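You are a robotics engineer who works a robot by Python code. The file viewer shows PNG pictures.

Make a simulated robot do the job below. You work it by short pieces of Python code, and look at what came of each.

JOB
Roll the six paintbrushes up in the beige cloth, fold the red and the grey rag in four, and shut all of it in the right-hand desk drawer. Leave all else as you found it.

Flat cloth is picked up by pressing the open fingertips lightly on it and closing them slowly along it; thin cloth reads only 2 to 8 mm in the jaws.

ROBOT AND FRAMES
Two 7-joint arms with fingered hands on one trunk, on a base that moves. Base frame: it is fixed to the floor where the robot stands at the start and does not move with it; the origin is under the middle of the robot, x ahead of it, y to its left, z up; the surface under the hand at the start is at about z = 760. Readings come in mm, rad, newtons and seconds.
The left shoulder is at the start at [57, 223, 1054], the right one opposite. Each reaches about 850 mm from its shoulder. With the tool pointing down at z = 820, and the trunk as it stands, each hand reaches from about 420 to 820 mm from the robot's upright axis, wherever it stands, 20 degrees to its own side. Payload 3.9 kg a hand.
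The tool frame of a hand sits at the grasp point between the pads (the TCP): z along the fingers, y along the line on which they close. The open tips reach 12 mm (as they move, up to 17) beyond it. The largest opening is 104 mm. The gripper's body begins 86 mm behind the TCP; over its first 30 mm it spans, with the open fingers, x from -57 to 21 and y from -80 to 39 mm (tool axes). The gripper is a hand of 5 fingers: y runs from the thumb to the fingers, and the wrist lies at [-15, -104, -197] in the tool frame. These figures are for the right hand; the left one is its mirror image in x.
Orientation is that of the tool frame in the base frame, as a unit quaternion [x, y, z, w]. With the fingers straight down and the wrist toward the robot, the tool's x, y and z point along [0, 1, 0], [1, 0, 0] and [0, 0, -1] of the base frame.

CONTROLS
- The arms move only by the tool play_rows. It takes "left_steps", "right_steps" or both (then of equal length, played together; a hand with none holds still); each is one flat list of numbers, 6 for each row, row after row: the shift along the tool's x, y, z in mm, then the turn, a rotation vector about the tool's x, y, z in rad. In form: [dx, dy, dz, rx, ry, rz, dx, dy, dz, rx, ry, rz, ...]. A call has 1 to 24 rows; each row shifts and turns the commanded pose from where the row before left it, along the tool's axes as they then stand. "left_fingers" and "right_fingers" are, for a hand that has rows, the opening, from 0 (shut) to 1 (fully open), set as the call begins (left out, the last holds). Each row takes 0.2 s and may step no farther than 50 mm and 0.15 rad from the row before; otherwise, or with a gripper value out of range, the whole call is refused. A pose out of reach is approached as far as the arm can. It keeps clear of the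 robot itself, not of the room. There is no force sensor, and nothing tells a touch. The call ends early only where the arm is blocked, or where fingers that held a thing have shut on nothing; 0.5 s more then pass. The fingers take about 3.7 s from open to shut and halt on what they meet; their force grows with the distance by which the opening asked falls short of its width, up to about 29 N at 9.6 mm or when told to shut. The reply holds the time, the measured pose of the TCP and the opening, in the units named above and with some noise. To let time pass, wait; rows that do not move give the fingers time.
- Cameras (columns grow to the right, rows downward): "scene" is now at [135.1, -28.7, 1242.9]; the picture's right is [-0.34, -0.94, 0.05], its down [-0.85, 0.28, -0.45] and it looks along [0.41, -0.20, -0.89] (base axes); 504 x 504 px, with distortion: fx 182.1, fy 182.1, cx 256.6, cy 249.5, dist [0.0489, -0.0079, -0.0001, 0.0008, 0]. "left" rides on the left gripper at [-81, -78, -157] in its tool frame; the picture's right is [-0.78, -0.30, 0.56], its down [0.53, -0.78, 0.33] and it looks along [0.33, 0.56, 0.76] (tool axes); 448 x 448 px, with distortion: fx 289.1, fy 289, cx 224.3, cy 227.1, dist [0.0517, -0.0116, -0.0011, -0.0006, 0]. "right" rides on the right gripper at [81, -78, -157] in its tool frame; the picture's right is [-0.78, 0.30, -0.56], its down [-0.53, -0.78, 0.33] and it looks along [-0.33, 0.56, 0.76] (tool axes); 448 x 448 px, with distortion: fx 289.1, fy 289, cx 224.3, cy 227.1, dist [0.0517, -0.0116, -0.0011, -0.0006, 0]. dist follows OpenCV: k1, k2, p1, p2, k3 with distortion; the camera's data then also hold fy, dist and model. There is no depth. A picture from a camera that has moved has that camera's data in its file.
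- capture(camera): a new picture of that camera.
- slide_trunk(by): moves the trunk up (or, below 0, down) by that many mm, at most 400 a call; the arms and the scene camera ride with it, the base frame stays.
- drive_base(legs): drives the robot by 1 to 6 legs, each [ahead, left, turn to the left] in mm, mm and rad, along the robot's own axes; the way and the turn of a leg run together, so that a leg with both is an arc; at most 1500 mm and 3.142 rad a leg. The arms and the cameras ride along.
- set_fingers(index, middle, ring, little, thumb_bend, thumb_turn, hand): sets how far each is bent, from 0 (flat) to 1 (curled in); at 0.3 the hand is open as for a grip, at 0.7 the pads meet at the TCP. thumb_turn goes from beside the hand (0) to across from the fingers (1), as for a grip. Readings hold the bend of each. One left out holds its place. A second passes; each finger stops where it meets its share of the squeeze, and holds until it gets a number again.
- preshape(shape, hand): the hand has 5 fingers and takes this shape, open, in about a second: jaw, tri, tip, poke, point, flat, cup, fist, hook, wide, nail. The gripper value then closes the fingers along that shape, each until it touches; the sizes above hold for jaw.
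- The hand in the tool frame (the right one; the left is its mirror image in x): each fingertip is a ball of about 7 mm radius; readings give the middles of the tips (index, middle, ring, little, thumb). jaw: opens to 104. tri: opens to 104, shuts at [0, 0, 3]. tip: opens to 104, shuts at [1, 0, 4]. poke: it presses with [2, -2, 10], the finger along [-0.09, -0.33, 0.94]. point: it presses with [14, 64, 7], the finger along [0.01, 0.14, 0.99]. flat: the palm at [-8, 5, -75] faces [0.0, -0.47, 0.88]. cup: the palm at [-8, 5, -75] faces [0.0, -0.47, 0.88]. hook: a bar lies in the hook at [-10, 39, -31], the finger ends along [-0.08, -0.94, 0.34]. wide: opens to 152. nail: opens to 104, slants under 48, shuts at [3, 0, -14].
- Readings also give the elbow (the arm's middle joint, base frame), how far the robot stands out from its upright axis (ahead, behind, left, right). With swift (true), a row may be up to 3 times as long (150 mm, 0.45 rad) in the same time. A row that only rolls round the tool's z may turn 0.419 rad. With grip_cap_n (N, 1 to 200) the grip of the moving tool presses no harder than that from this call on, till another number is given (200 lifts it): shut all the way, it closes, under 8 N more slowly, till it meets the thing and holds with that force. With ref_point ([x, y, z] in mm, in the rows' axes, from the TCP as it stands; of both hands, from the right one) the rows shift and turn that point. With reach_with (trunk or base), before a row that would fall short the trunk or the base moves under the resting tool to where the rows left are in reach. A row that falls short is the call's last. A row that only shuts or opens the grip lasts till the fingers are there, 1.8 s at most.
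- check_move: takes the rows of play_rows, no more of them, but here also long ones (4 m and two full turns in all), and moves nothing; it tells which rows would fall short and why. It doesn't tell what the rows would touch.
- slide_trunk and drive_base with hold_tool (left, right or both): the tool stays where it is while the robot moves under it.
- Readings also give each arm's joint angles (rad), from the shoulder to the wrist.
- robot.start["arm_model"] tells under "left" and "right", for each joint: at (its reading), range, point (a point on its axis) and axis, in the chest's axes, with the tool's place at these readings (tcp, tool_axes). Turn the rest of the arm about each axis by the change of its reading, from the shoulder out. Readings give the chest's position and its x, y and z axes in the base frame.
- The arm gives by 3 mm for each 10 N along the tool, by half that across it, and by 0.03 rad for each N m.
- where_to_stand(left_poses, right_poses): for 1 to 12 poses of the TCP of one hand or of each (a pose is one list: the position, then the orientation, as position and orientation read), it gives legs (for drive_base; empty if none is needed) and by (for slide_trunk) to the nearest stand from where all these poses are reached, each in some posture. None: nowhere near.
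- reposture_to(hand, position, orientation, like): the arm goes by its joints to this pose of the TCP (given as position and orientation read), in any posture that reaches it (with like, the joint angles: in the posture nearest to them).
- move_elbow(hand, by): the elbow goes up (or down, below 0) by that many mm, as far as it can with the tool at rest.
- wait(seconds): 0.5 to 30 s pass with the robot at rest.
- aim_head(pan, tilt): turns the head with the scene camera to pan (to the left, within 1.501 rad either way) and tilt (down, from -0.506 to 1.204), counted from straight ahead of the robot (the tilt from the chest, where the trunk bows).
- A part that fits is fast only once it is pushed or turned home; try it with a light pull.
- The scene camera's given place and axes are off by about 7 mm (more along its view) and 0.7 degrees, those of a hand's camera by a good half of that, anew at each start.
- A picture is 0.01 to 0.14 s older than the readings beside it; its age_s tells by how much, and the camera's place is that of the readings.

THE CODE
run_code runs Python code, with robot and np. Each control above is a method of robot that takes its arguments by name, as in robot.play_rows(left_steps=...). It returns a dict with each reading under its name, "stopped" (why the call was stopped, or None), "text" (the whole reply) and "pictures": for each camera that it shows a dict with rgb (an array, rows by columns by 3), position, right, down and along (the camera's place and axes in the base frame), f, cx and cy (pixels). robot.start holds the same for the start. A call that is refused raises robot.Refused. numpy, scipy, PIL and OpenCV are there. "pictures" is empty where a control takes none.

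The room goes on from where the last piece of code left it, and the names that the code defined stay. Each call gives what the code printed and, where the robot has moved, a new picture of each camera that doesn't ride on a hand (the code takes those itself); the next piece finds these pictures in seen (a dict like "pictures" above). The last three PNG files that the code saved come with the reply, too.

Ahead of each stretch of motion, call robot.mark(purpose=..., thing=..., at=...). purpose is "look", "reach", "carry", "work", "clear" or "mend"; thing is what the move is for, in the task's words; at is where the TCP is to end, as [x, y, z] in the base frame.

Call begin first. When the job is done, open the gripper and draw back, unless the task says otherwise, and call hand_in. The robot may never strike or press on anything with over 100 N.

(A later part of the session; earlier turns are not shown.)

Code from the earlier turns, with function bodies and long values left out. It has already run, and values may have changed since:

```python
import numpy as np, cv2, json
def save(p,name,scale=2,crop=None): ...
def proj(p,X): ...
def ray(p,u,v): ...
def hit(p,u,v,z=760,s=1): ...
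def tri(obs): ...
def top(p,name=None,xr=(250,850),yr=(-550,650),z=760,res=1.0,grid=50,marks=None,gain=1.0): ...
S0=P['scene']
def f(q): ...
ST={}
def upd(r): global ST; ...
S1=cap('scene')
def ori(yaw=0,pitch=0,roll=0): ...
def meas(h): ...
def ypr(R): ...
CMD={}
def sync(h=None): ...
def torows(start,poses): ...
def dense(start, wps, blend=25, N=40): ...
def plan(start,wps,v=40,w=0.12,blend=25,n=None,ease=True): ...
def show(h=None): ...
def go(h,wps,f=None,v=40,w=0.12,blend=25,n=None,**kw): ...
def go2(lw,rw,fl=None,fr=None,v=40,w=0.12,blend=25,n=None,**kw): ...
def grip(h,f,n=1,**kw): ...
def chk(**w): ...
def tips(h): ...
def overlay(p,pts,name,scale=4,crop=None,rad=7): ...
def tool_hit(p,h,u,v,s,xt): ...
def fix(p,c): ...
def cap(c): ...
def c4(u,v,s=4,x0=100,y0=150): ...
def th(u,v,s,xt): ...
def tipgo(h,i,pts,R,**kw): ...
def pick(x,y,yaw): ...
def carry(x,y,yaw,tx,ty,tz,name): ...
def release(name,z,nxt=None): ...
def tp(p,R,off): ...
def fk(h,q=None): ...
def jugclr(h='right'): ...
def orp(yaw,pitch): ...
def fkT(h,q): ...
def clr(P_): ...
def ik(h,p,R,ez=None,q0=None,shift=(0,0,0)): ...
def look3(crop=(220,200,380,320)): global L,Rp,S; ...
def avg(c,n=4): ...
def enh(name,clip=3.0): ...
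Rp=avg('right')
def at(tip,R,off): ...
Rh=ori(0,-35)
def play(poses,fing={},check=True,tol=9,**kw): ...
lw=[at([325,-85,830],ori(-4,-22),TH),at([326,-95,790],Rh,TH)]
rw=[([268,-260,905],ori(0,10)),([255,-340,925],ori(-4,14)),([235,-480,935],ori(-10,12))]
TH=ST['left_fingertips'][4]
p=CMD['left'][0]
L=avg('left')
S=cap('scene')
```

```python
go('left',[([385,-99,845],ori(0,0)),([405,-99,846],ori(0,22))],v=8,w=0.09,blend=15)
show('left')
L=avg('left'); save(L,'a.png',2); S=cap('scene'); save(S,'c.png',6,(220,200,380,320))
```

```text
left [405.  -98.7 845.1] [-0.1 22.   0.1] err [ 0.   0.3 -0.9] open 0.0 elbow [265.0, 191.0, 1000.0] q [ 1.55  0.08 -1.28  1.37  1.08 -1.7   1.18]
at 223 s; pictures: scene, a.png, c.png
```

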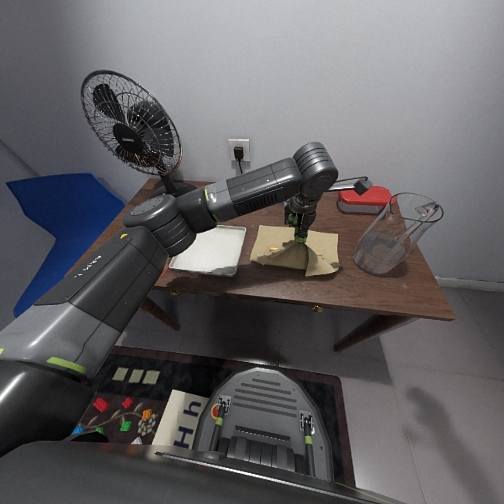

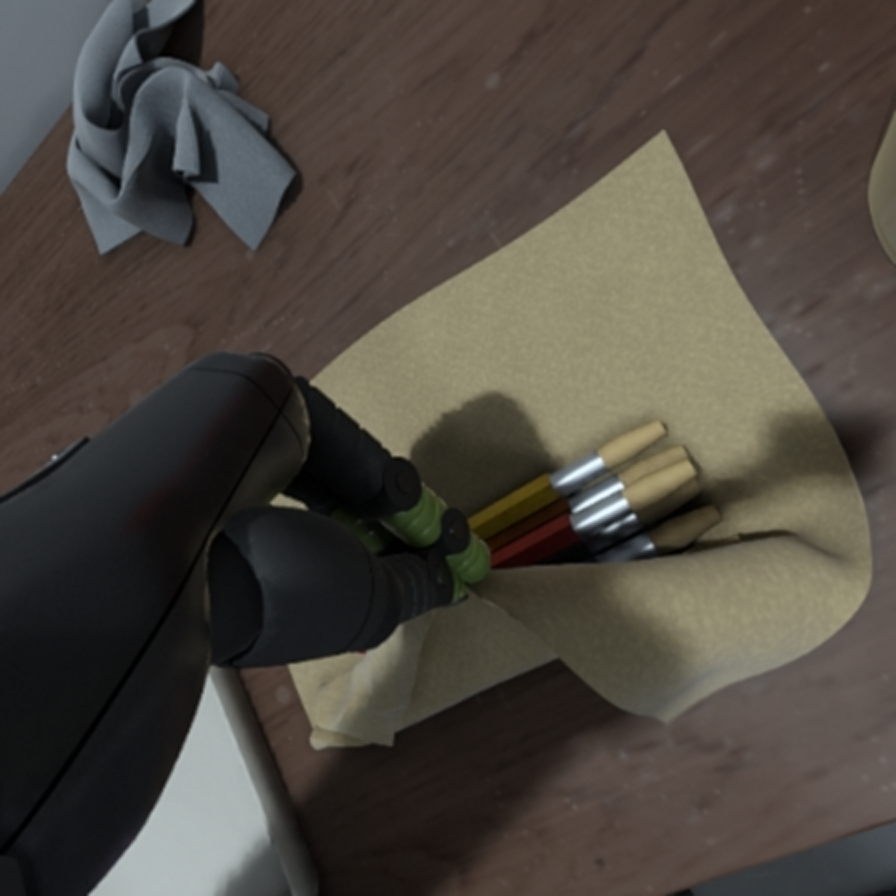

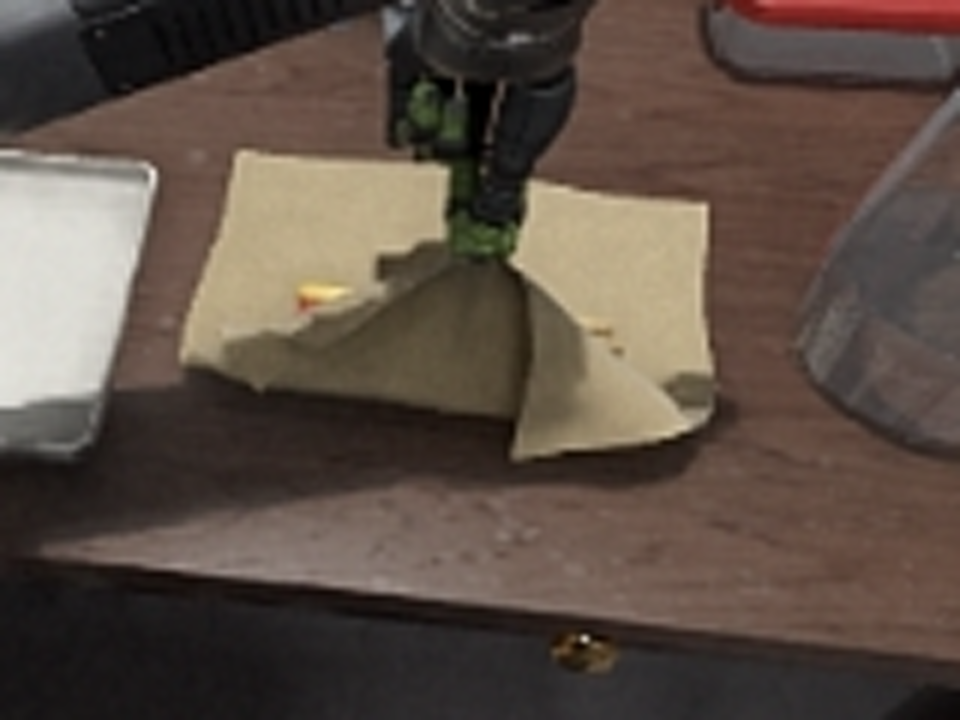

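```python
robot.mark(purpose='mend',thing='flap of the beige cloth',at=[240,-82,778])
r=upd(robot.drive_base(legs=[[-115,0,0]],hold_tool='left')); print(ST['robot x, y, heading'])
show(); sync()
go('left',[([345,-98,855],ori(0,0)),([295,-96,830],ori(0,-22)),([268,-94,800],ori(0,-35))],v=12,w=0.1,blend=25)
show('left')
L=avg('left'); save(L,'a.png',2); S=cap('scene'); save(S,'c.png',6,(220,190,380,320))
```

```text
[-228.6, -35.7, -0.002]
left [406.5 -99.  845. ] [-0.1 22.   0.1] err [ 1.5  0.  -1. ] open 0.0 elbow [145.0, 105.0, 1035.0] q [ 1.65 -0.18 -1.24  0.58  1.06 -1.49  0.72]
right [ 120.9 -479.8  934.3] [-9.8 12.1  0.3] err [-114.1    0.2   -0.7] open 22.6 elbow [-195.0, -587.0, 1013.0] q [-0.5   1.38  1.11  2.17  1.44 -1.66  0.57]
left [268.4 -93.3 799.3] [ -0.1 -35.1   0. ] err [ 0.4  0.7 -0.7] open 0.0 elbow [138.0, 213.0, 957.0] q [ 1.44  0.15 -1.84  1.94 -0.02 -1.79  1.84]
at 232 s; pictures: scene, a.png, c.png
```

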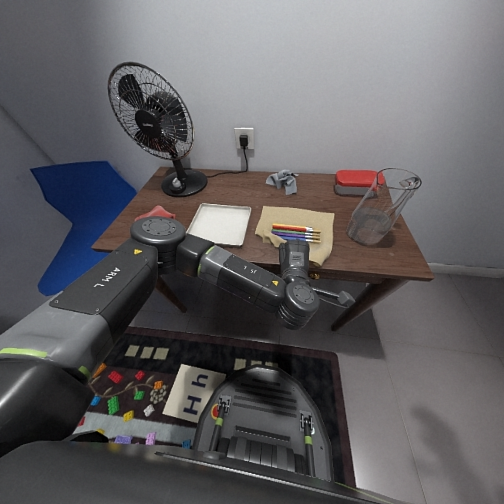

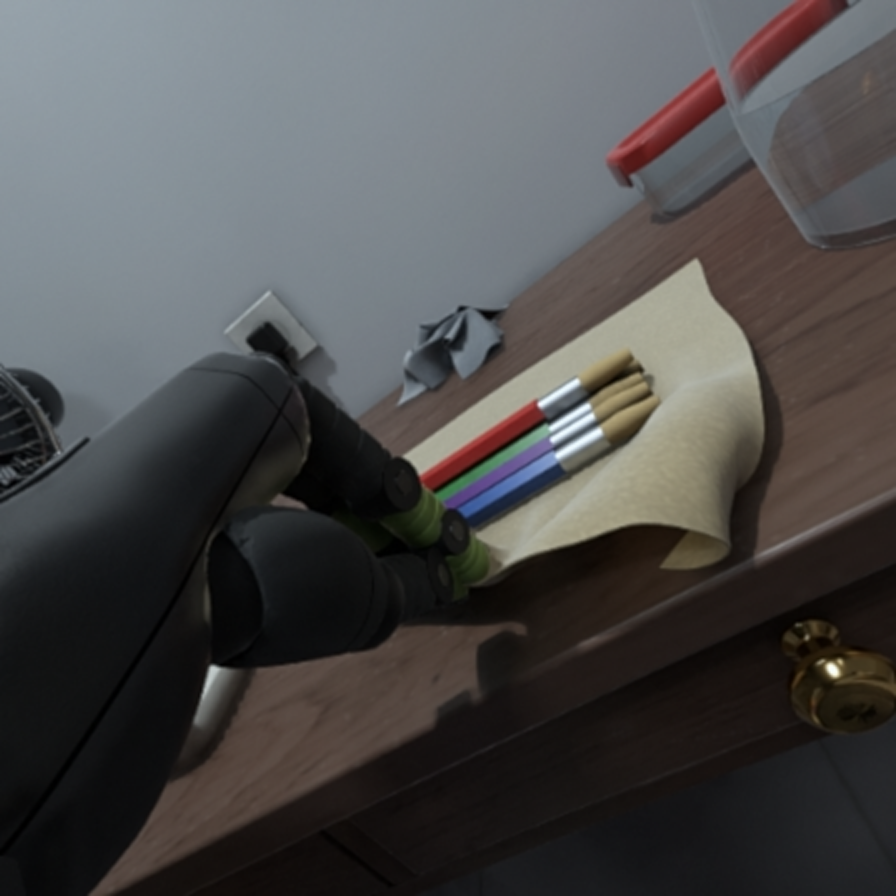

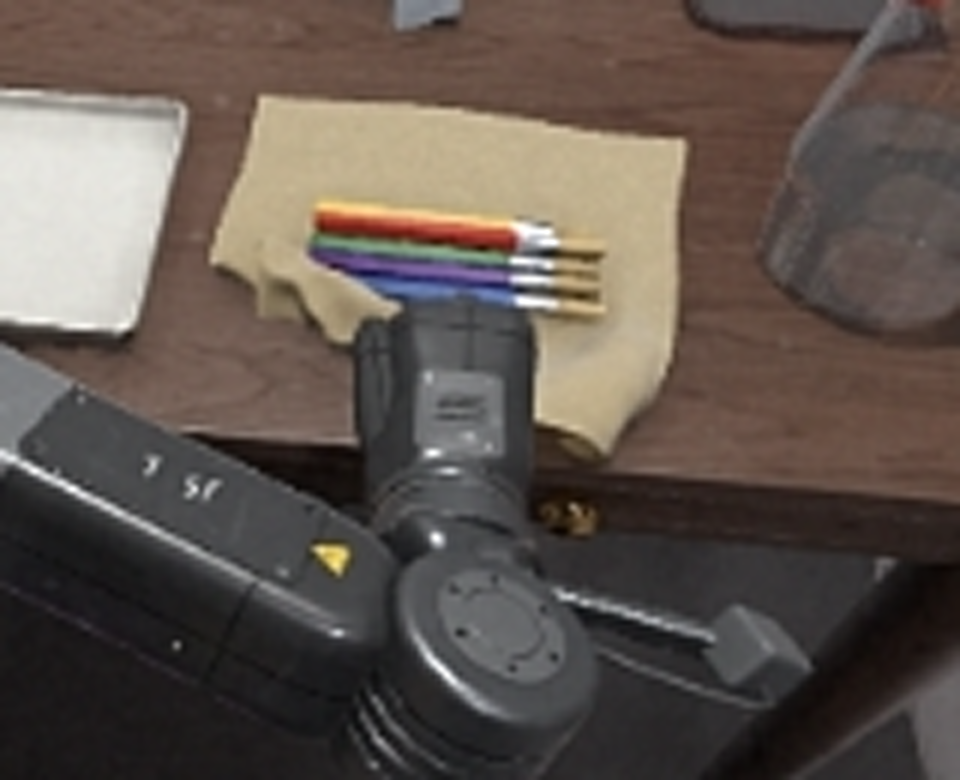

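```python
Lknob=L
S=avg('scene',6)
top(S,'a.png',xr=(230,540),yr=(-270,120),z=768,res=0.35,grid=20); enh('a.png',2)
save(S,'b.png',16,(245,210,305,260)); enh('b.png',2)
```

```text
at 237 s; pictures: a.png, b.png
```

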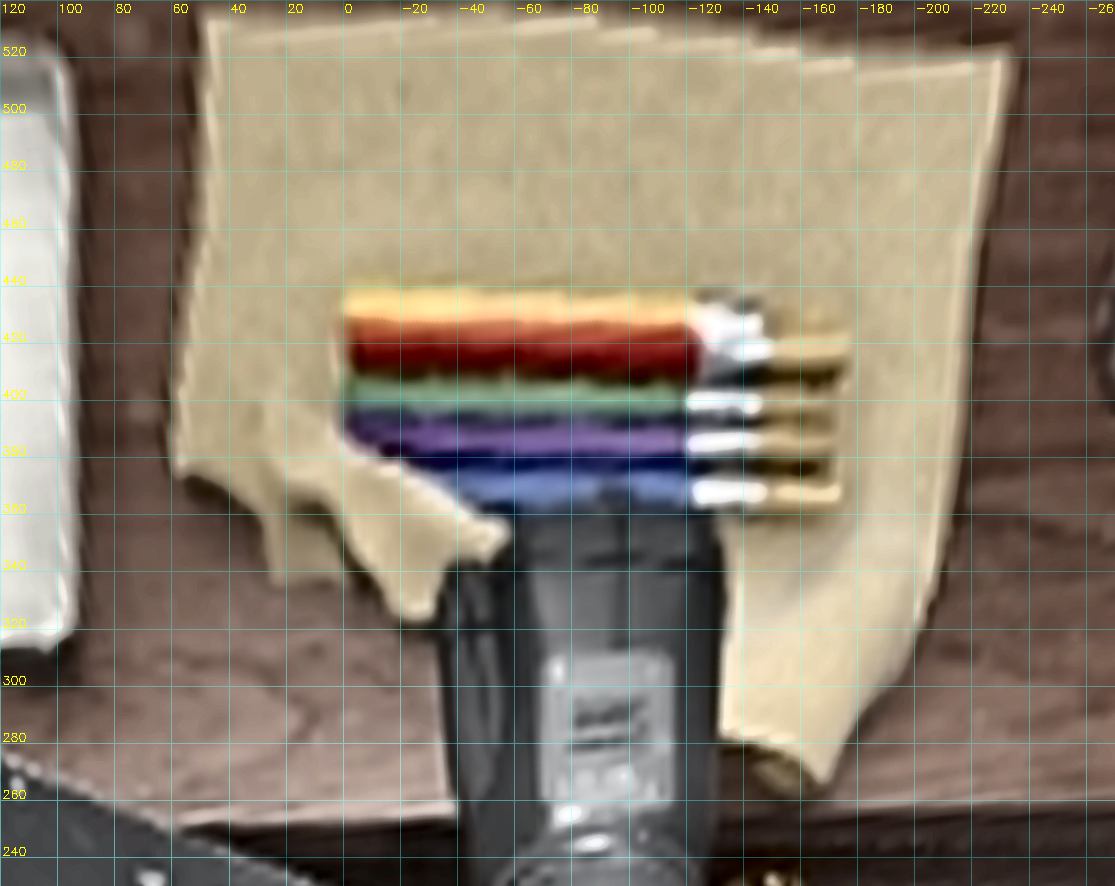

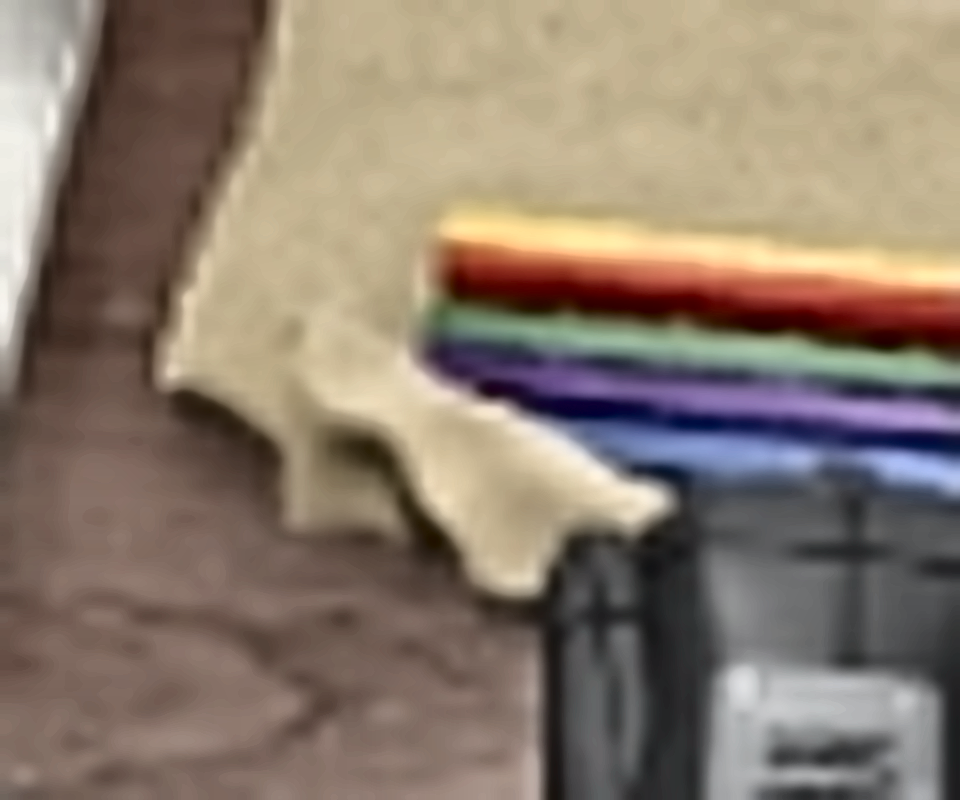

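```python
go('left',[([240,-88,790],ori(0,-40)),([218,-84,775],ori(0,-42))],v=7,w=0.1,blend=15)
show('left')
L=avg('left'); save(L,'a.png',2); S=avg('scene'); top(S,'b.png',xr=(180,540),yr=(-270,120),z=765,res=0.4,grid=20)
```

```text
left [218.4 -82.9 775. ] [  0.1 -42.1  -0.2] err [0.4 1.1 0. ] open 0.0 elbow [113.0, 214.0, 896.0] q [ 1.25  0.15 -1.91  2.01 -0.35 -1.95  1.79]
at 244 s; pictures: scene, a.png, b.png
```

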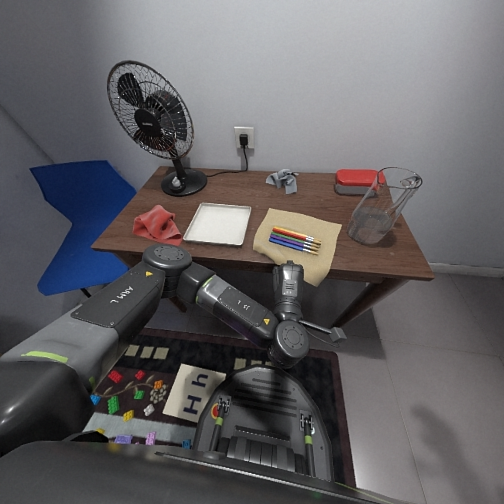

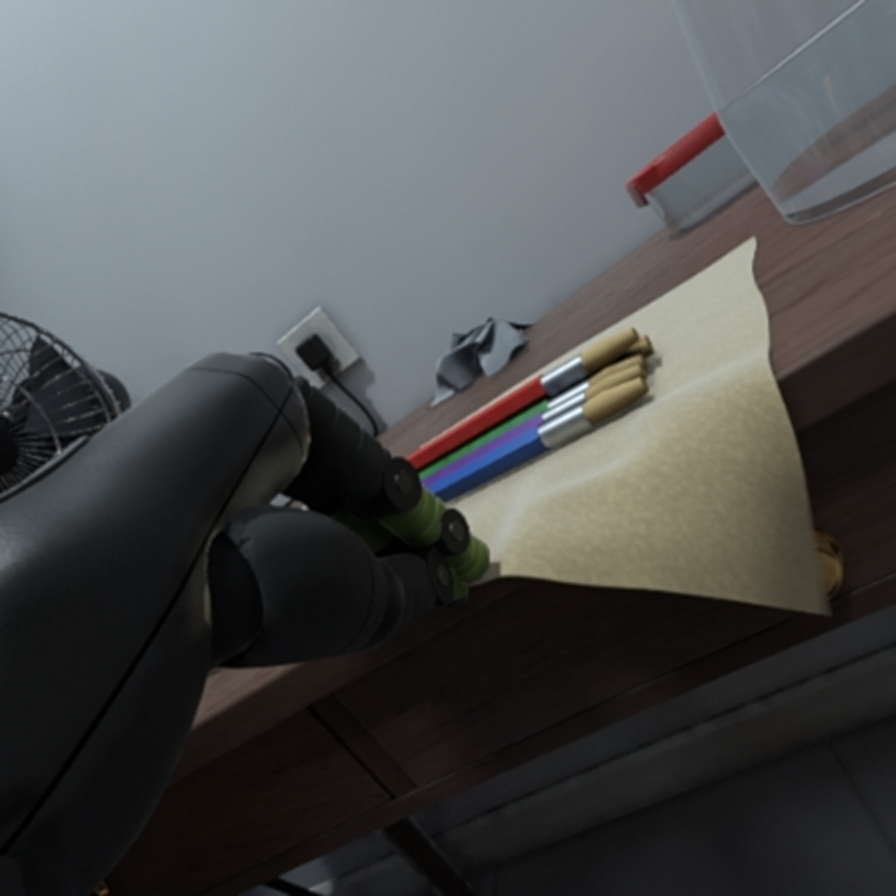

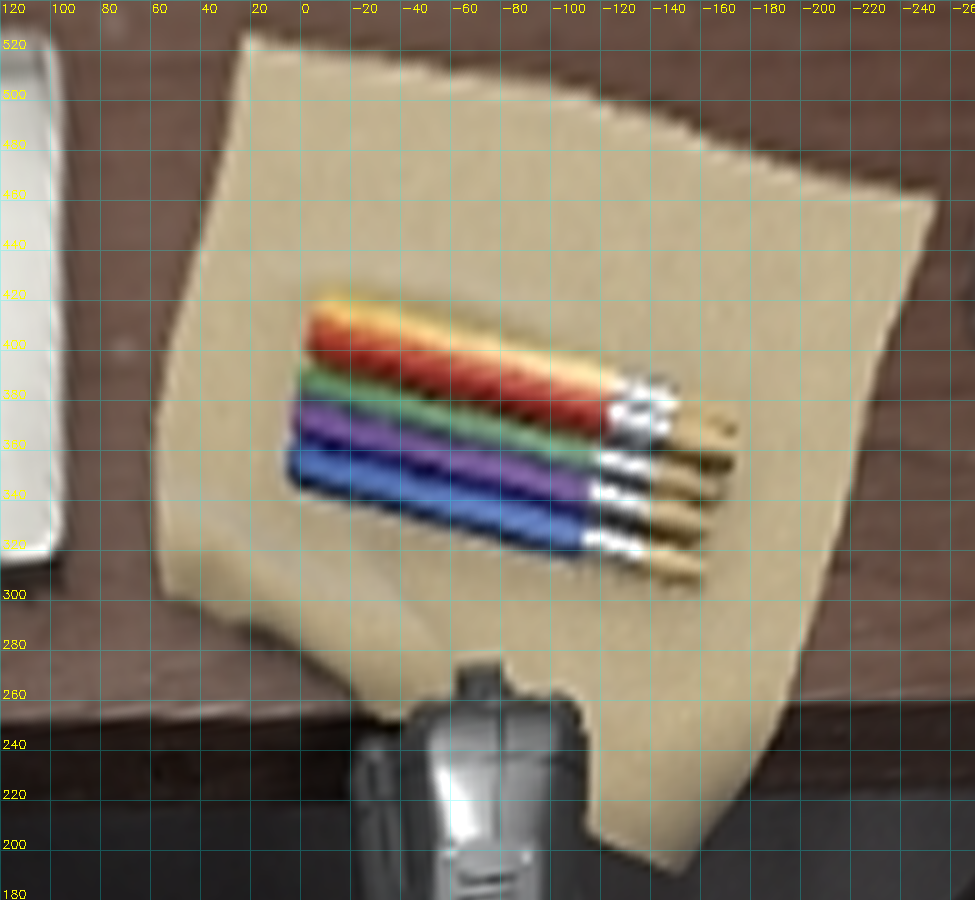

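```python
def tv(S,x,y,z): 
    uv=proj(S,np.array([x,y,z],float)); return (S,uv[0],uv[1],1)
print('corner',tri([tv(S,190,-152,765),(L,830,614,2)]))
c=tri([tv(S,190,-152,765),(L,830,614,2)])[0]
for u,v in [(600,584),(700,597),(760,605)]:
    best=min((tri([tv(S,190+17*t,-152+37*t,765),(L,u,v,2)]) for t in np.linspace(0,2,41)),key=lambda r:r[1][0]); print(u,v,best)
print('knob',tri([(Lknob,857,706,2),(S1,632,571,2),(S0,549,560,2)]))
print('desk edge',hit(L,780,378,760,2),hit(L,200,685,760,2),hit(Lknob,880,500,760,2))
```

```text
corner (array([ 228.81109333, -171.21005788,  692.88612114]), [1.0391848208553067, 1.039184820855329])
600 584 (array([ 214.14840917, -123.78362137,  747.53274875]), [0.10948867128643244, 0.10948867128633216])
700 597 (array([ 219.85040662, -144.38047456,  724.57981125]), [0.19309494225522994, 0.19309494225518262])
760 605 (array([ 221.95535607, -157.23881892,  711.92756083]), [0.030289033775091043, 0.030289033775051245])
knob (array([ 275.61014168, -172.19193662,  672.76053368]), [4.109411821862168, 6.380739947040587, 2.3917833176772527])
desk edge [ 250.66047812 -199.30637985  760.        ] [299.72559533 125.13428717 760.        ] [ 255.21376983 -206.6705131   760.        ]
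at 244 s; pictures: none, as the robot has not moved
```

```python
robot.mark(purpose='reach',thing='near edge of the beige cloth, right side',at=[250,-175,785])
Rq=ori(28,-50); THR=[-0.5,-27.5,3]
lw=[([220,-80,785],ori(-33,-38))]
rw=[([150,-330,860],ori(15,-25)),at([175,-160,745],Rq,THR),at([188,-138,738],Rq,THR)]
go2(lw,rw,fr=40/104,v=30,blend=40)
show(); print(tips('right')[[0,1,4]])
L=avg('left'); Rp=avg('right'); overlay(L,tips('right')[[0,1,4]],'a.png',2); save(Rp,'b.png',2); S=avg('scene'); top(S,'c.png',xr=(150,540),yr=(-270,120),z=765,res=0.4,grid=20)
```

```text
right hand would fall short: row 6, 7, 8, 9, 10, 11, 12, 13, 14 (row 6: joint 4 at its end (1 is at the shoulder); short by 26.0 mm and 0.122 rad; another posture of the arm reaches the last pose; with reach_with the robot looks for a place from which the rows are in reach)
left fingertips at the last pose, as now bent (base frame): [[215.0, -88.0, 782.0], [229.0, -72.0, 782.0], [196.0, -35.0, 835.0], [200.0, -23.0, 837.0], [220.0, -79.0, 781.0]]
right fingertips at the last pose, as now bent (base frame): [[209.0, -116.0, 772.0], [217.0, -131.0, 774.0], [171.0, -175.0, 791.0], [171.0, -187.0, 795.0], [192.0, -135.0, 745.0]]
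Traceback (most recent call last):
  File "code71", line 6, in <module>
    go2(lw,rw,fr=40/104,v=30,blend=40)
    ~~~^^^^^^^^^^^^^^^^^^^^^^^^^^^^^^^
  File "code6", line 77, in go2
    return play({'left':plan(CMD['left'],lw,v,w,blend,n),'right':plan(CMD['right'],rw,v,w,blend,n)},{'left':fl,'right':fr},**kw)
  File "code62", line 9, in play
    if 'fall short' in t: print(t); raise RuntimeError('out of reach, not moved')
                                    ^^^^^^^^^^^^^^^^^^^^^^^^^^^^^^^^^^^^^^^^^^^^^
RuntimeError: out of reach, not moved
at 244 s; pictures: scene
```

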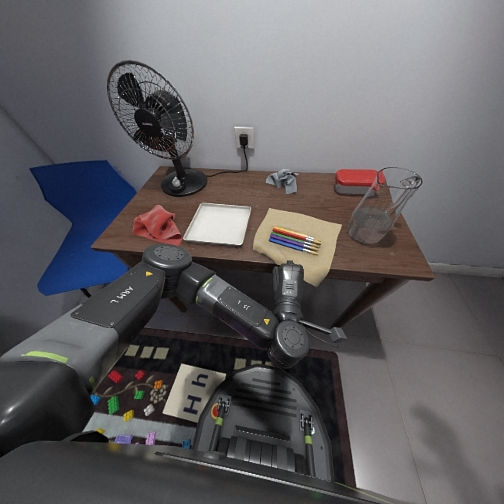

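```python
rw=[([190,-400,835],ori(5,4)),([212,-260,785],ori(18,-22)),at([188,-165,738],ori(26,-45),THR),at([190,-136,736],Rq,THR)]
go2(lw,rw,fr=40/104,v=30,blend=40)
show(); print(tips('right')[[0,1,4]])
L=avg('left'); Rp=avg('right'); overlay(L,tips('right')[[0,1,4]],'a.png',2); save(Rp,'b.png',2); S=avg('scene'); top(S,'c.png',xr=(150,540),yr=(-270,120),z=765,res=0.4,grid=20)
```

```text
left [219.7 -79.1 785.2] [-33.2 -38.    0.2] err [-0.3  0.9  0.2] open 0.0 elbow [105.0, 331.0, 960.0] q [ 1.44  0.52 -1.97  2.19 -0.37 -1.17  1.75]
right [ 202.7 -127.2  759.3] [ 28.4 -49.8  -0.5] err [-0.6  1.1  0.3] open 40.2 elbow [-235.0, -408.0, 767.0] q [-0.11  0.48 -0.4   2.22 -0.13 -0.26  0.44]
[[ 216.6 -109.1  777.2]
 [ 224.3 -124.3  778.9]
 [ 188.7 -133.8  735.6]]
at 249 s; pictures: scene, a.png, b.png, c.png
```

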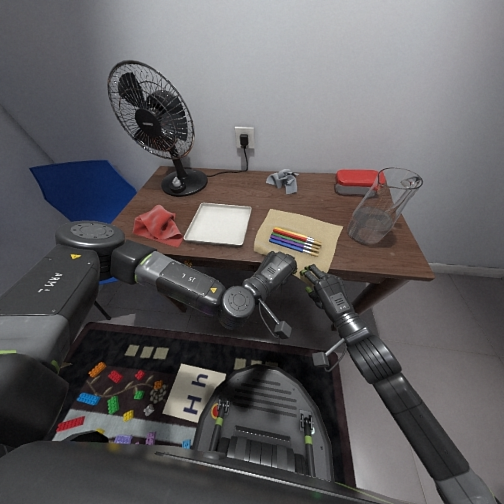

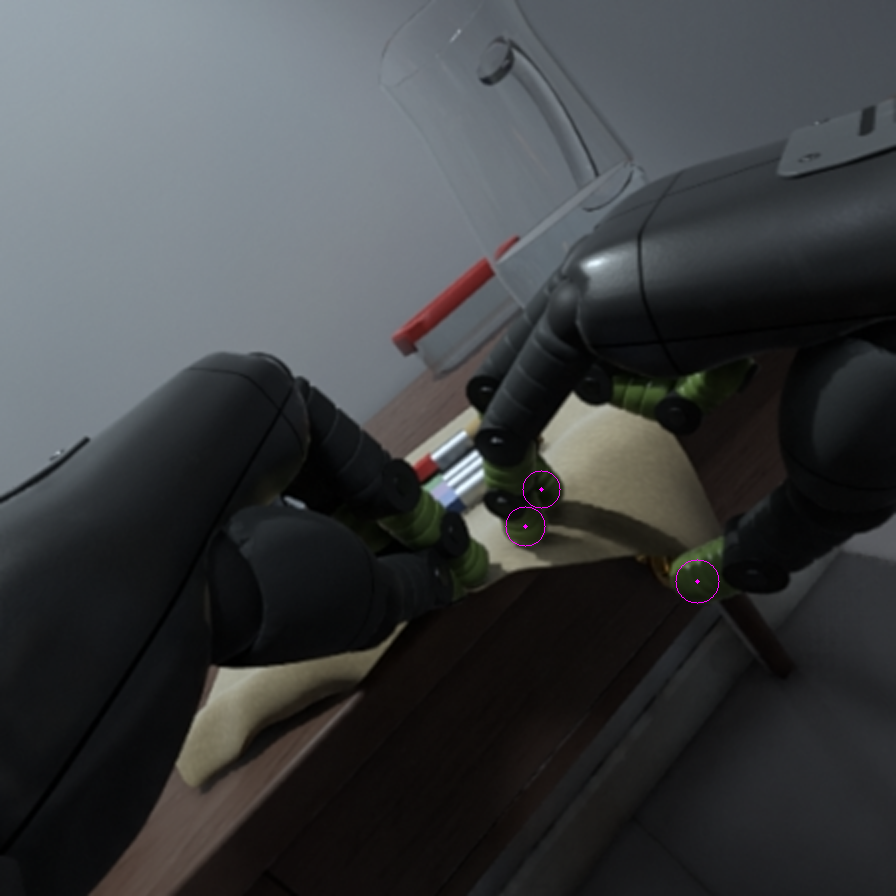

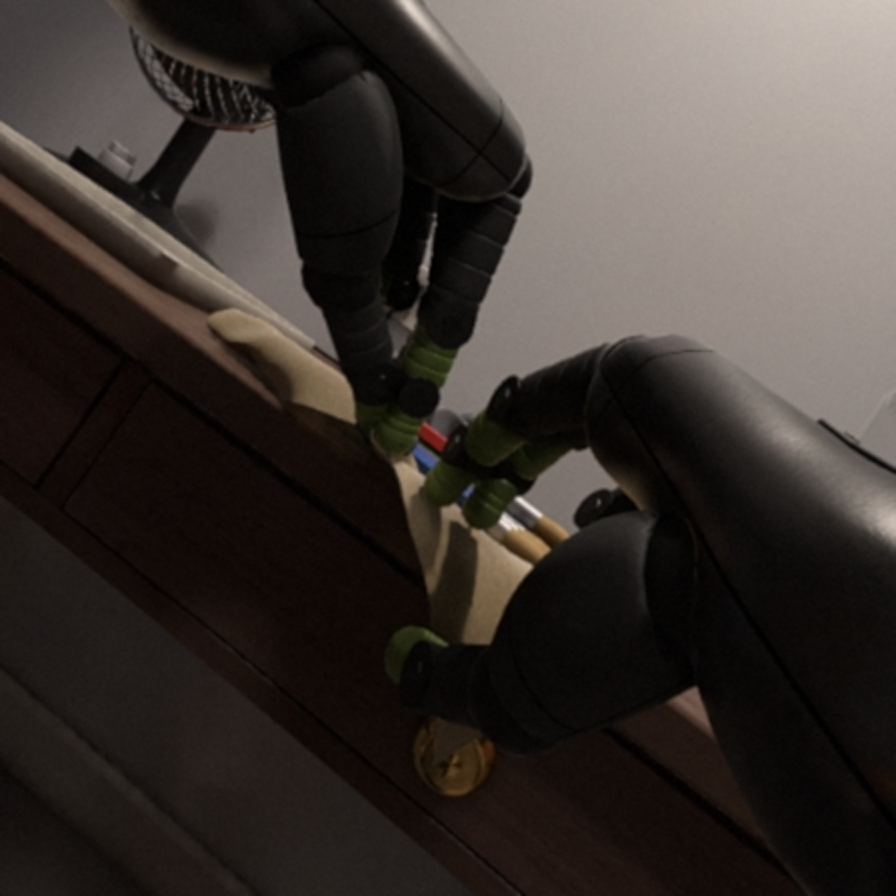

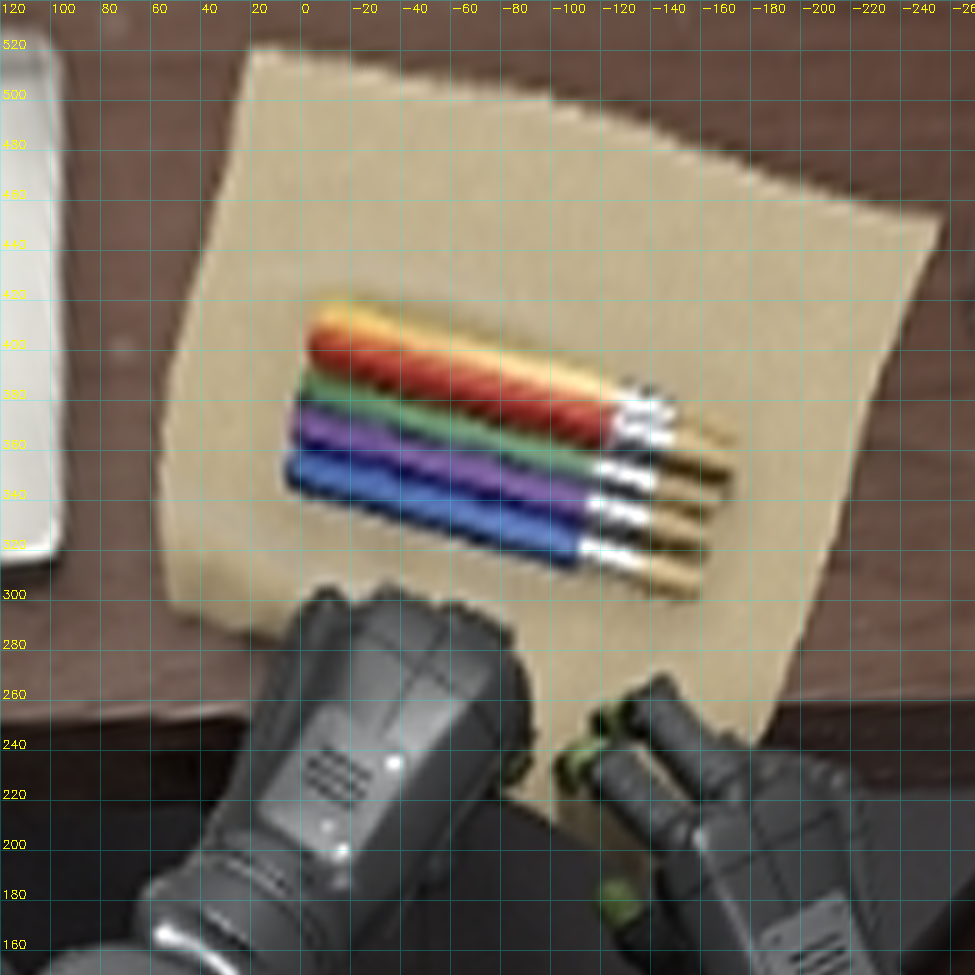

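```python
def curve(pa,A,pb,B,sa=2,sb=2):
    B=np.array(B,float); Bs=np.concatenate([np.linspace(B[i],B[i+1],25) for i in range(len(B)-1)])
    for u,v in A:
        best=min((tri([(pa,u,v,sa),(pb,b[0],b[1],sb)]) for b in Bs),key=lambda r:r[1][0]); print((u,v),np.round(best[0],1),round(best[1][0],1))
curve(L,[(515,571),(550,566),(590,561),(630,556)],Rp,[(392,465),(415,545),(430,600),(436,680),(435,757)])
Rknob=Rp
print('knob',tri([(Rp,452,763,2),(Lknob,858,707,2)]))
save(Rp,'a.png',8,(180,320,280,420)); enh('a.png'); save(Lknob,'b.png',8,(360,290,448,390))
```

```text
(515, 571) [206.3 -94.9 773.8] 0.0
(550, 566) [ 202.9 -103.8  768.1] 0.0
(590, 561) [ 195.7 -112.8  763.6] 0.0
(630, 556) [ 189.5 -121.7  758.6] 0.0
knob (array([ 261.22764028, -172.80525487,  685.01648716]), [0.09997552948833616, 0.09997552948831076])
at 249 s; pictures: a.png, b.png
```

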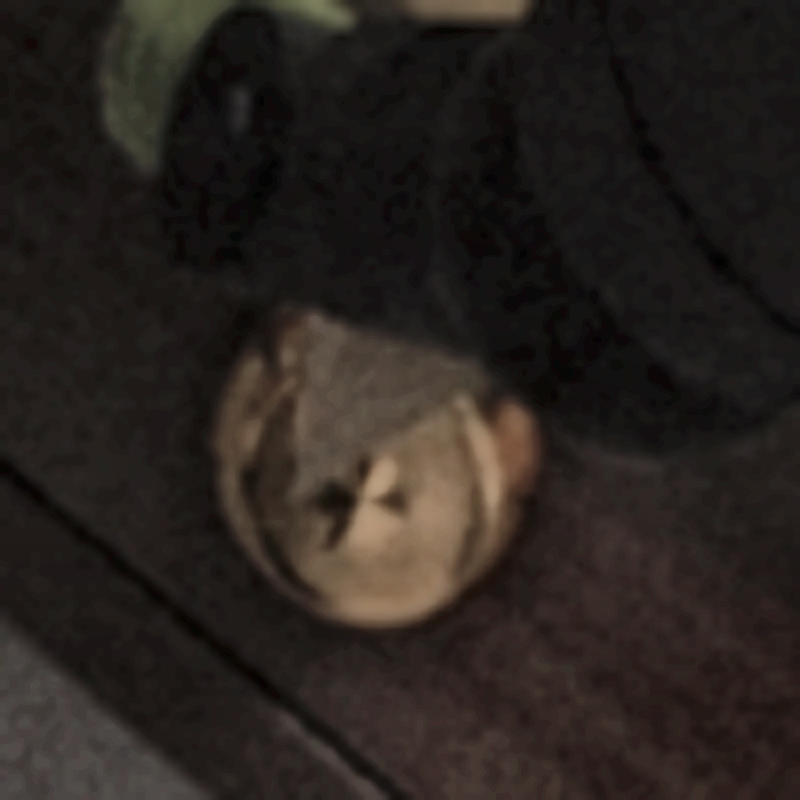

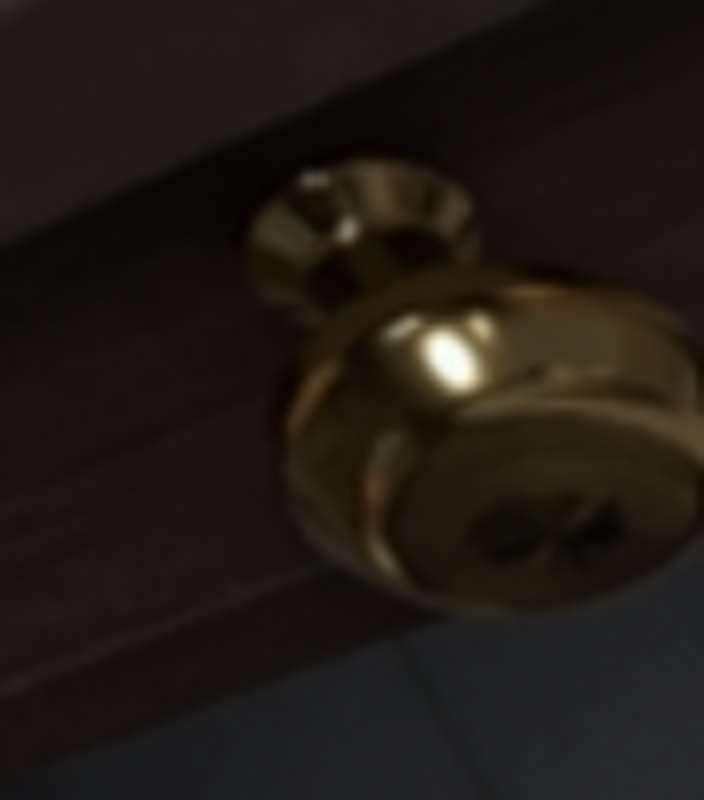

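```python
go('right',[at(p,Rq,THR) for p in [[192,-127,741],[210,-125,742],[215,-145,754],[220,-165,764]]],v=7,blend=6)
show(); print(tips('right')[[0,1,4]])
L=avg('left'); Rp=avg('right'); overlay(L,tips('right')[[0,1,4]],'a.png',2); save(Rp,'b.png',2); S=avg('scene'); top(S,'c.png',xr=(150,540),yr=(-270,120),z=765,res=0.4,grid=20)
```

```text
left [220.  -79.1 785.1] [-33.2 -38.    0.2] err [0.  0.9 0.1] open 0.0 elbow [105.0, 331.0, 960.0] q [ 1.44  0.52 -1.97  2.19 -0.37 -1.17  1.75]
right [ 233.2 -156.4  787.1] [ 27.9 -49.9   0.2] err [-0.1  0.9  0.1] open 40.2 elbow [-199.0, -442.0, 781.0] q [ 0.    0.6  -0.37  2.23 -0.   -0.31  0.49]
[[ 247.1 -138.4  805.1]
 [ 254.8 -153.6  806.6]
 [ 219.1 -162.8  763.4]]
at 255 s; pictures: scene, a.png, b.png, c.png
```

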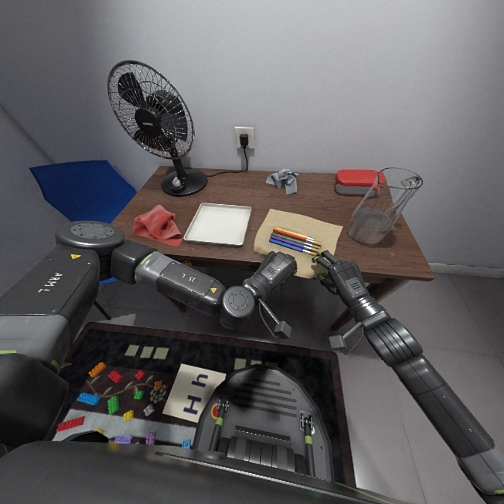

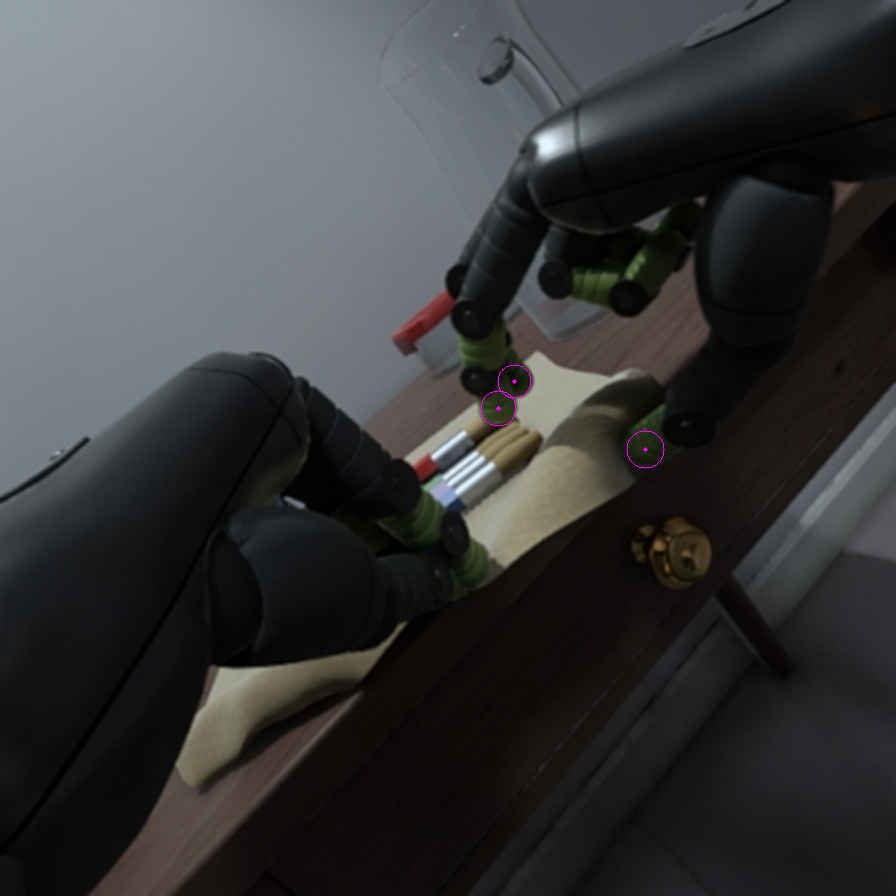

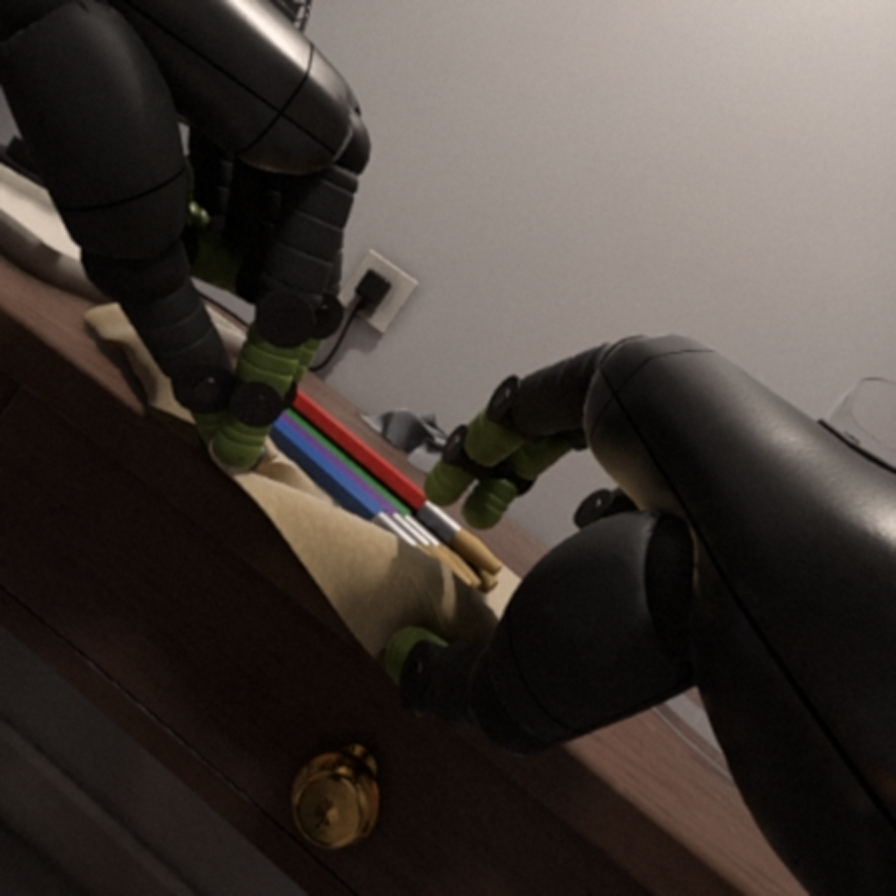

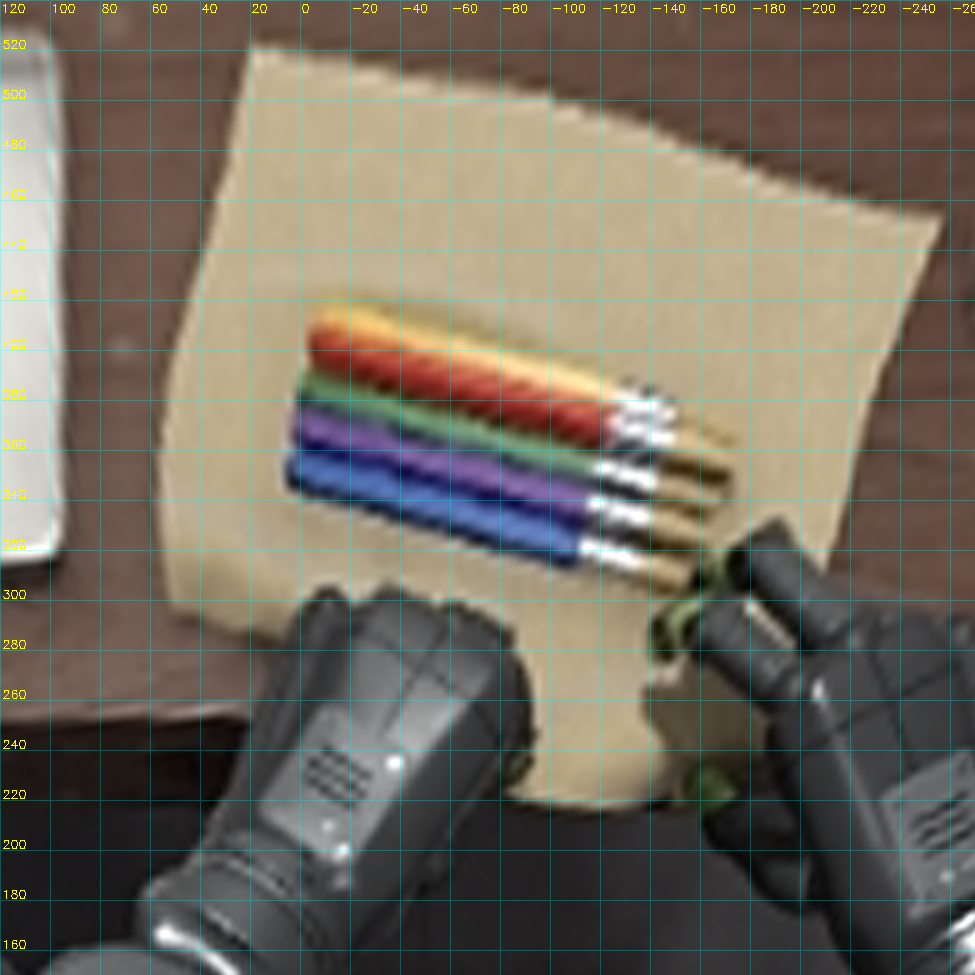

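```python
def hitx(p,u,v,x,s=2):
    d=ray(p,(u+.5)/s-.5,(v+.5)/s-.5); return np.round(p['position']+d*(x-p['position'][0])/d[0],1)
for uv in [(415,545),(430,600),(434,640),(435,757)]: print(uv,[hitx(Rknob,*uv,x) for x in (195,210,225)])
print(L['position'],Rp['position'])
curve(L,[(515,562),(550,538),(590,512),(625,490)],Rp,[(235,475),(275,525),(320,585),(360,640),(388,668)])
save(L,'a.png',7,(230,160,380,300)); enh('a.png'); save(Rp,'b.png',7,(100,220,260,370)); enh('b.png')
```

```text
(415, 545) [array([ 195. , -113.8,  763.1]), array([ 210. , -112.2,  759.7]), array([ 225. , -110.6,  756.2])]
(430, 600) [array([ 195. , -127.7,  752.3]), array([ 210. , -127.3,  747.9]), array([ 225. , -126.8,  743.6])]
(434, 640) [array([ 195. , -135.9,  743.2]), array([ 210. , -136.2,  738.1]), array([ 225. , -136.4,  733. ])]
(435, 757) [array([ 195. , -156.9,  715.2]), array([ 210. , -158.9,  707.8]), array([ 225. , -160.9,  700.3])]
[ 43.60445 -65.94546 860.28155] [  46.43464 -162.50972  831.94356]
(515, 562) [195.3 -94.7 782.1] 0.4
(550, 538) [ 178.  -102.7  788.2] 0.0
(590, 512) [ 170.9 -113.3  788.9] 0.0
(625, 490) [ 163.7 -121.4  790.2] 0.0
at 255 s; pictures: a.png, b.png
```

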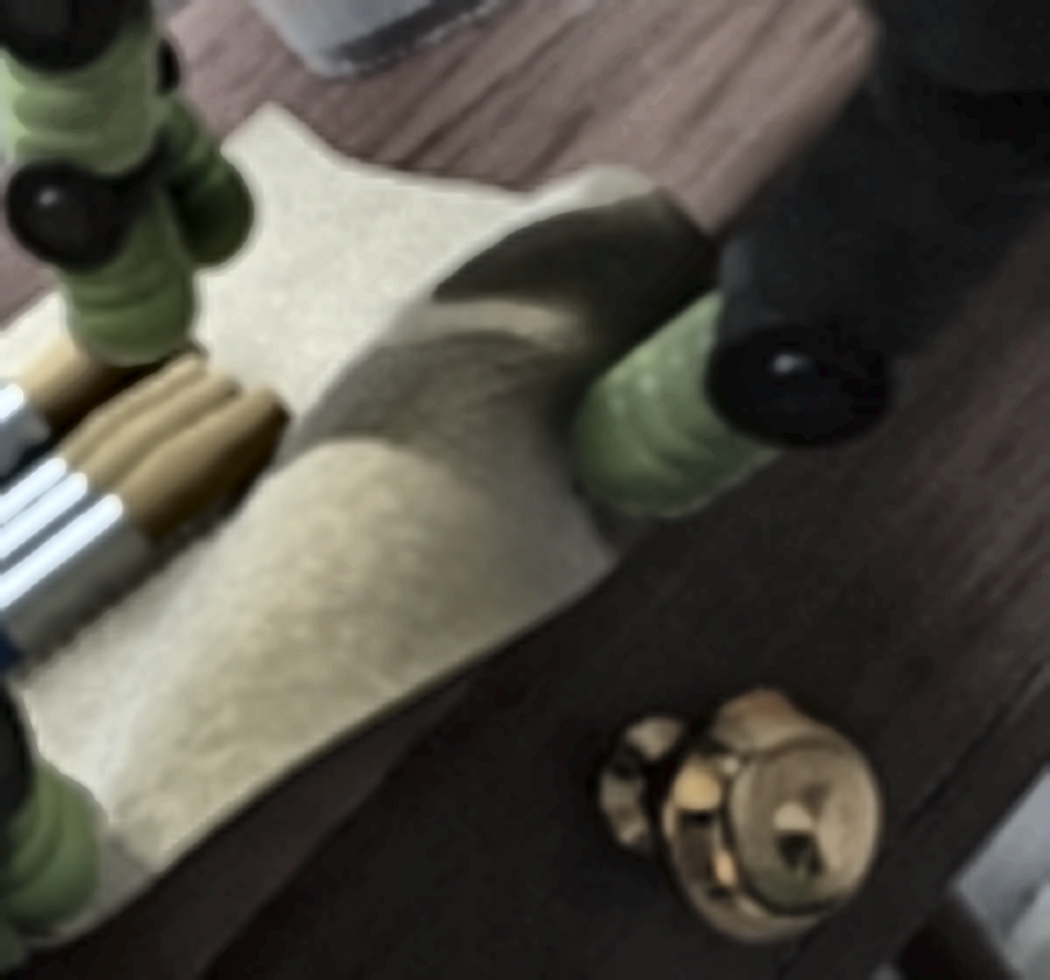

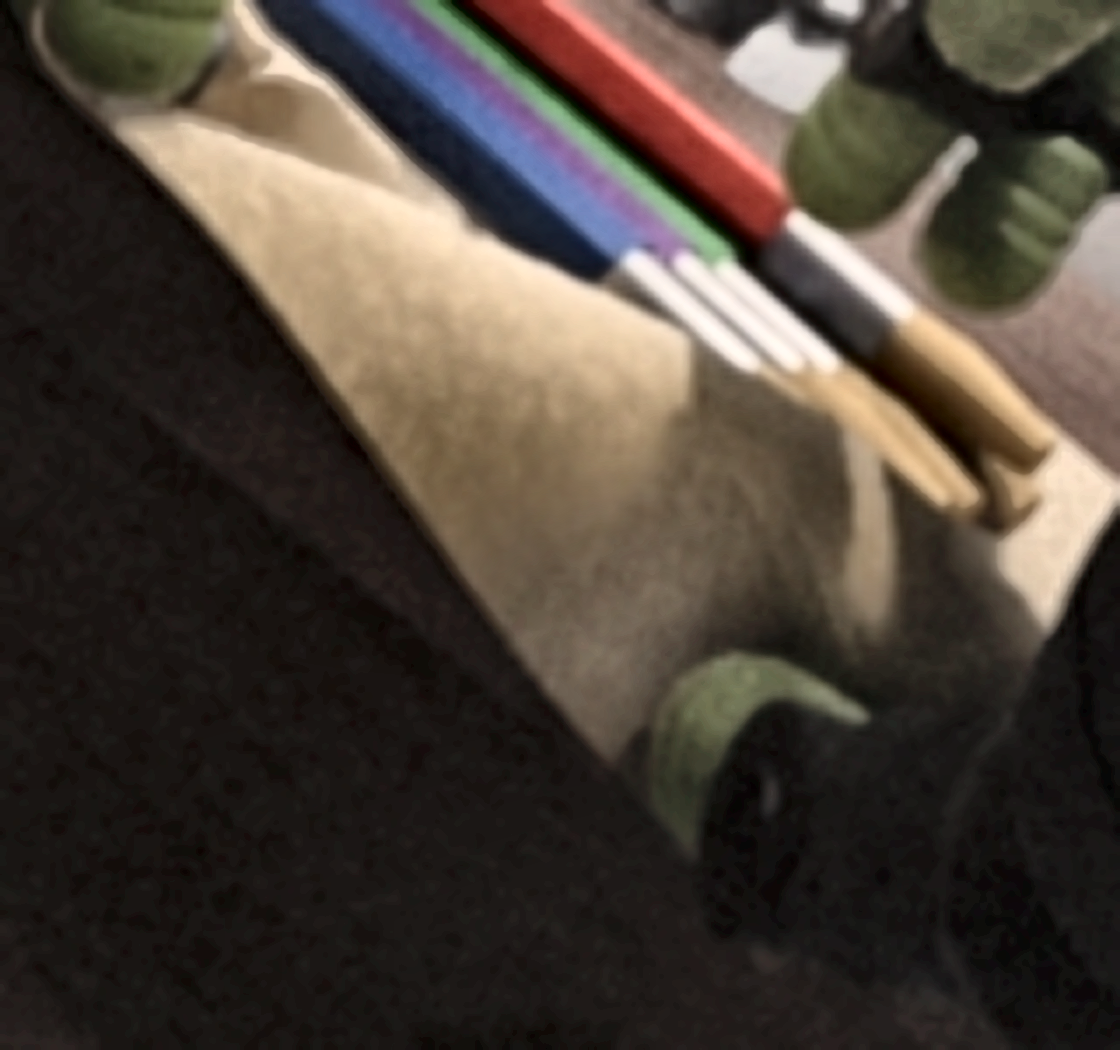

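```python
robot.mark(purpose='mend',thing='near edge of the beige cloth, right side',at=[235,-157,790])
go('right',[at(p,Rq,THR) for p in [[190,-140,738],[185,-128,718],[222,-124,718],[224,-128,750]]],v=12,blend=10)
show('right'); print(tips('right')[[0,1,4]])
L=avg('left'); Rp=avg('right'); overlay(L,tips('right')[[0,1,4]],'a.png',2); save(Rp,'b.png',2)
```

```text
right [ 236.6 -120.1  773.5] [ 27.9 -50.    0.2] err [-0.7  0.2  0.5] open 40.2 elbow [-194.0, -405.0, 760.0] q [ 0.03  0.48 -0.44  2.18 -0.07 -0.33  0.43]
[[ 250.5 -102.1  791.5]
 [ 258.6 -118.1  791.4]
 [ 222.6 -126.5  749.7]]
at 259 s; pictures: scene, a.png, b.png
```

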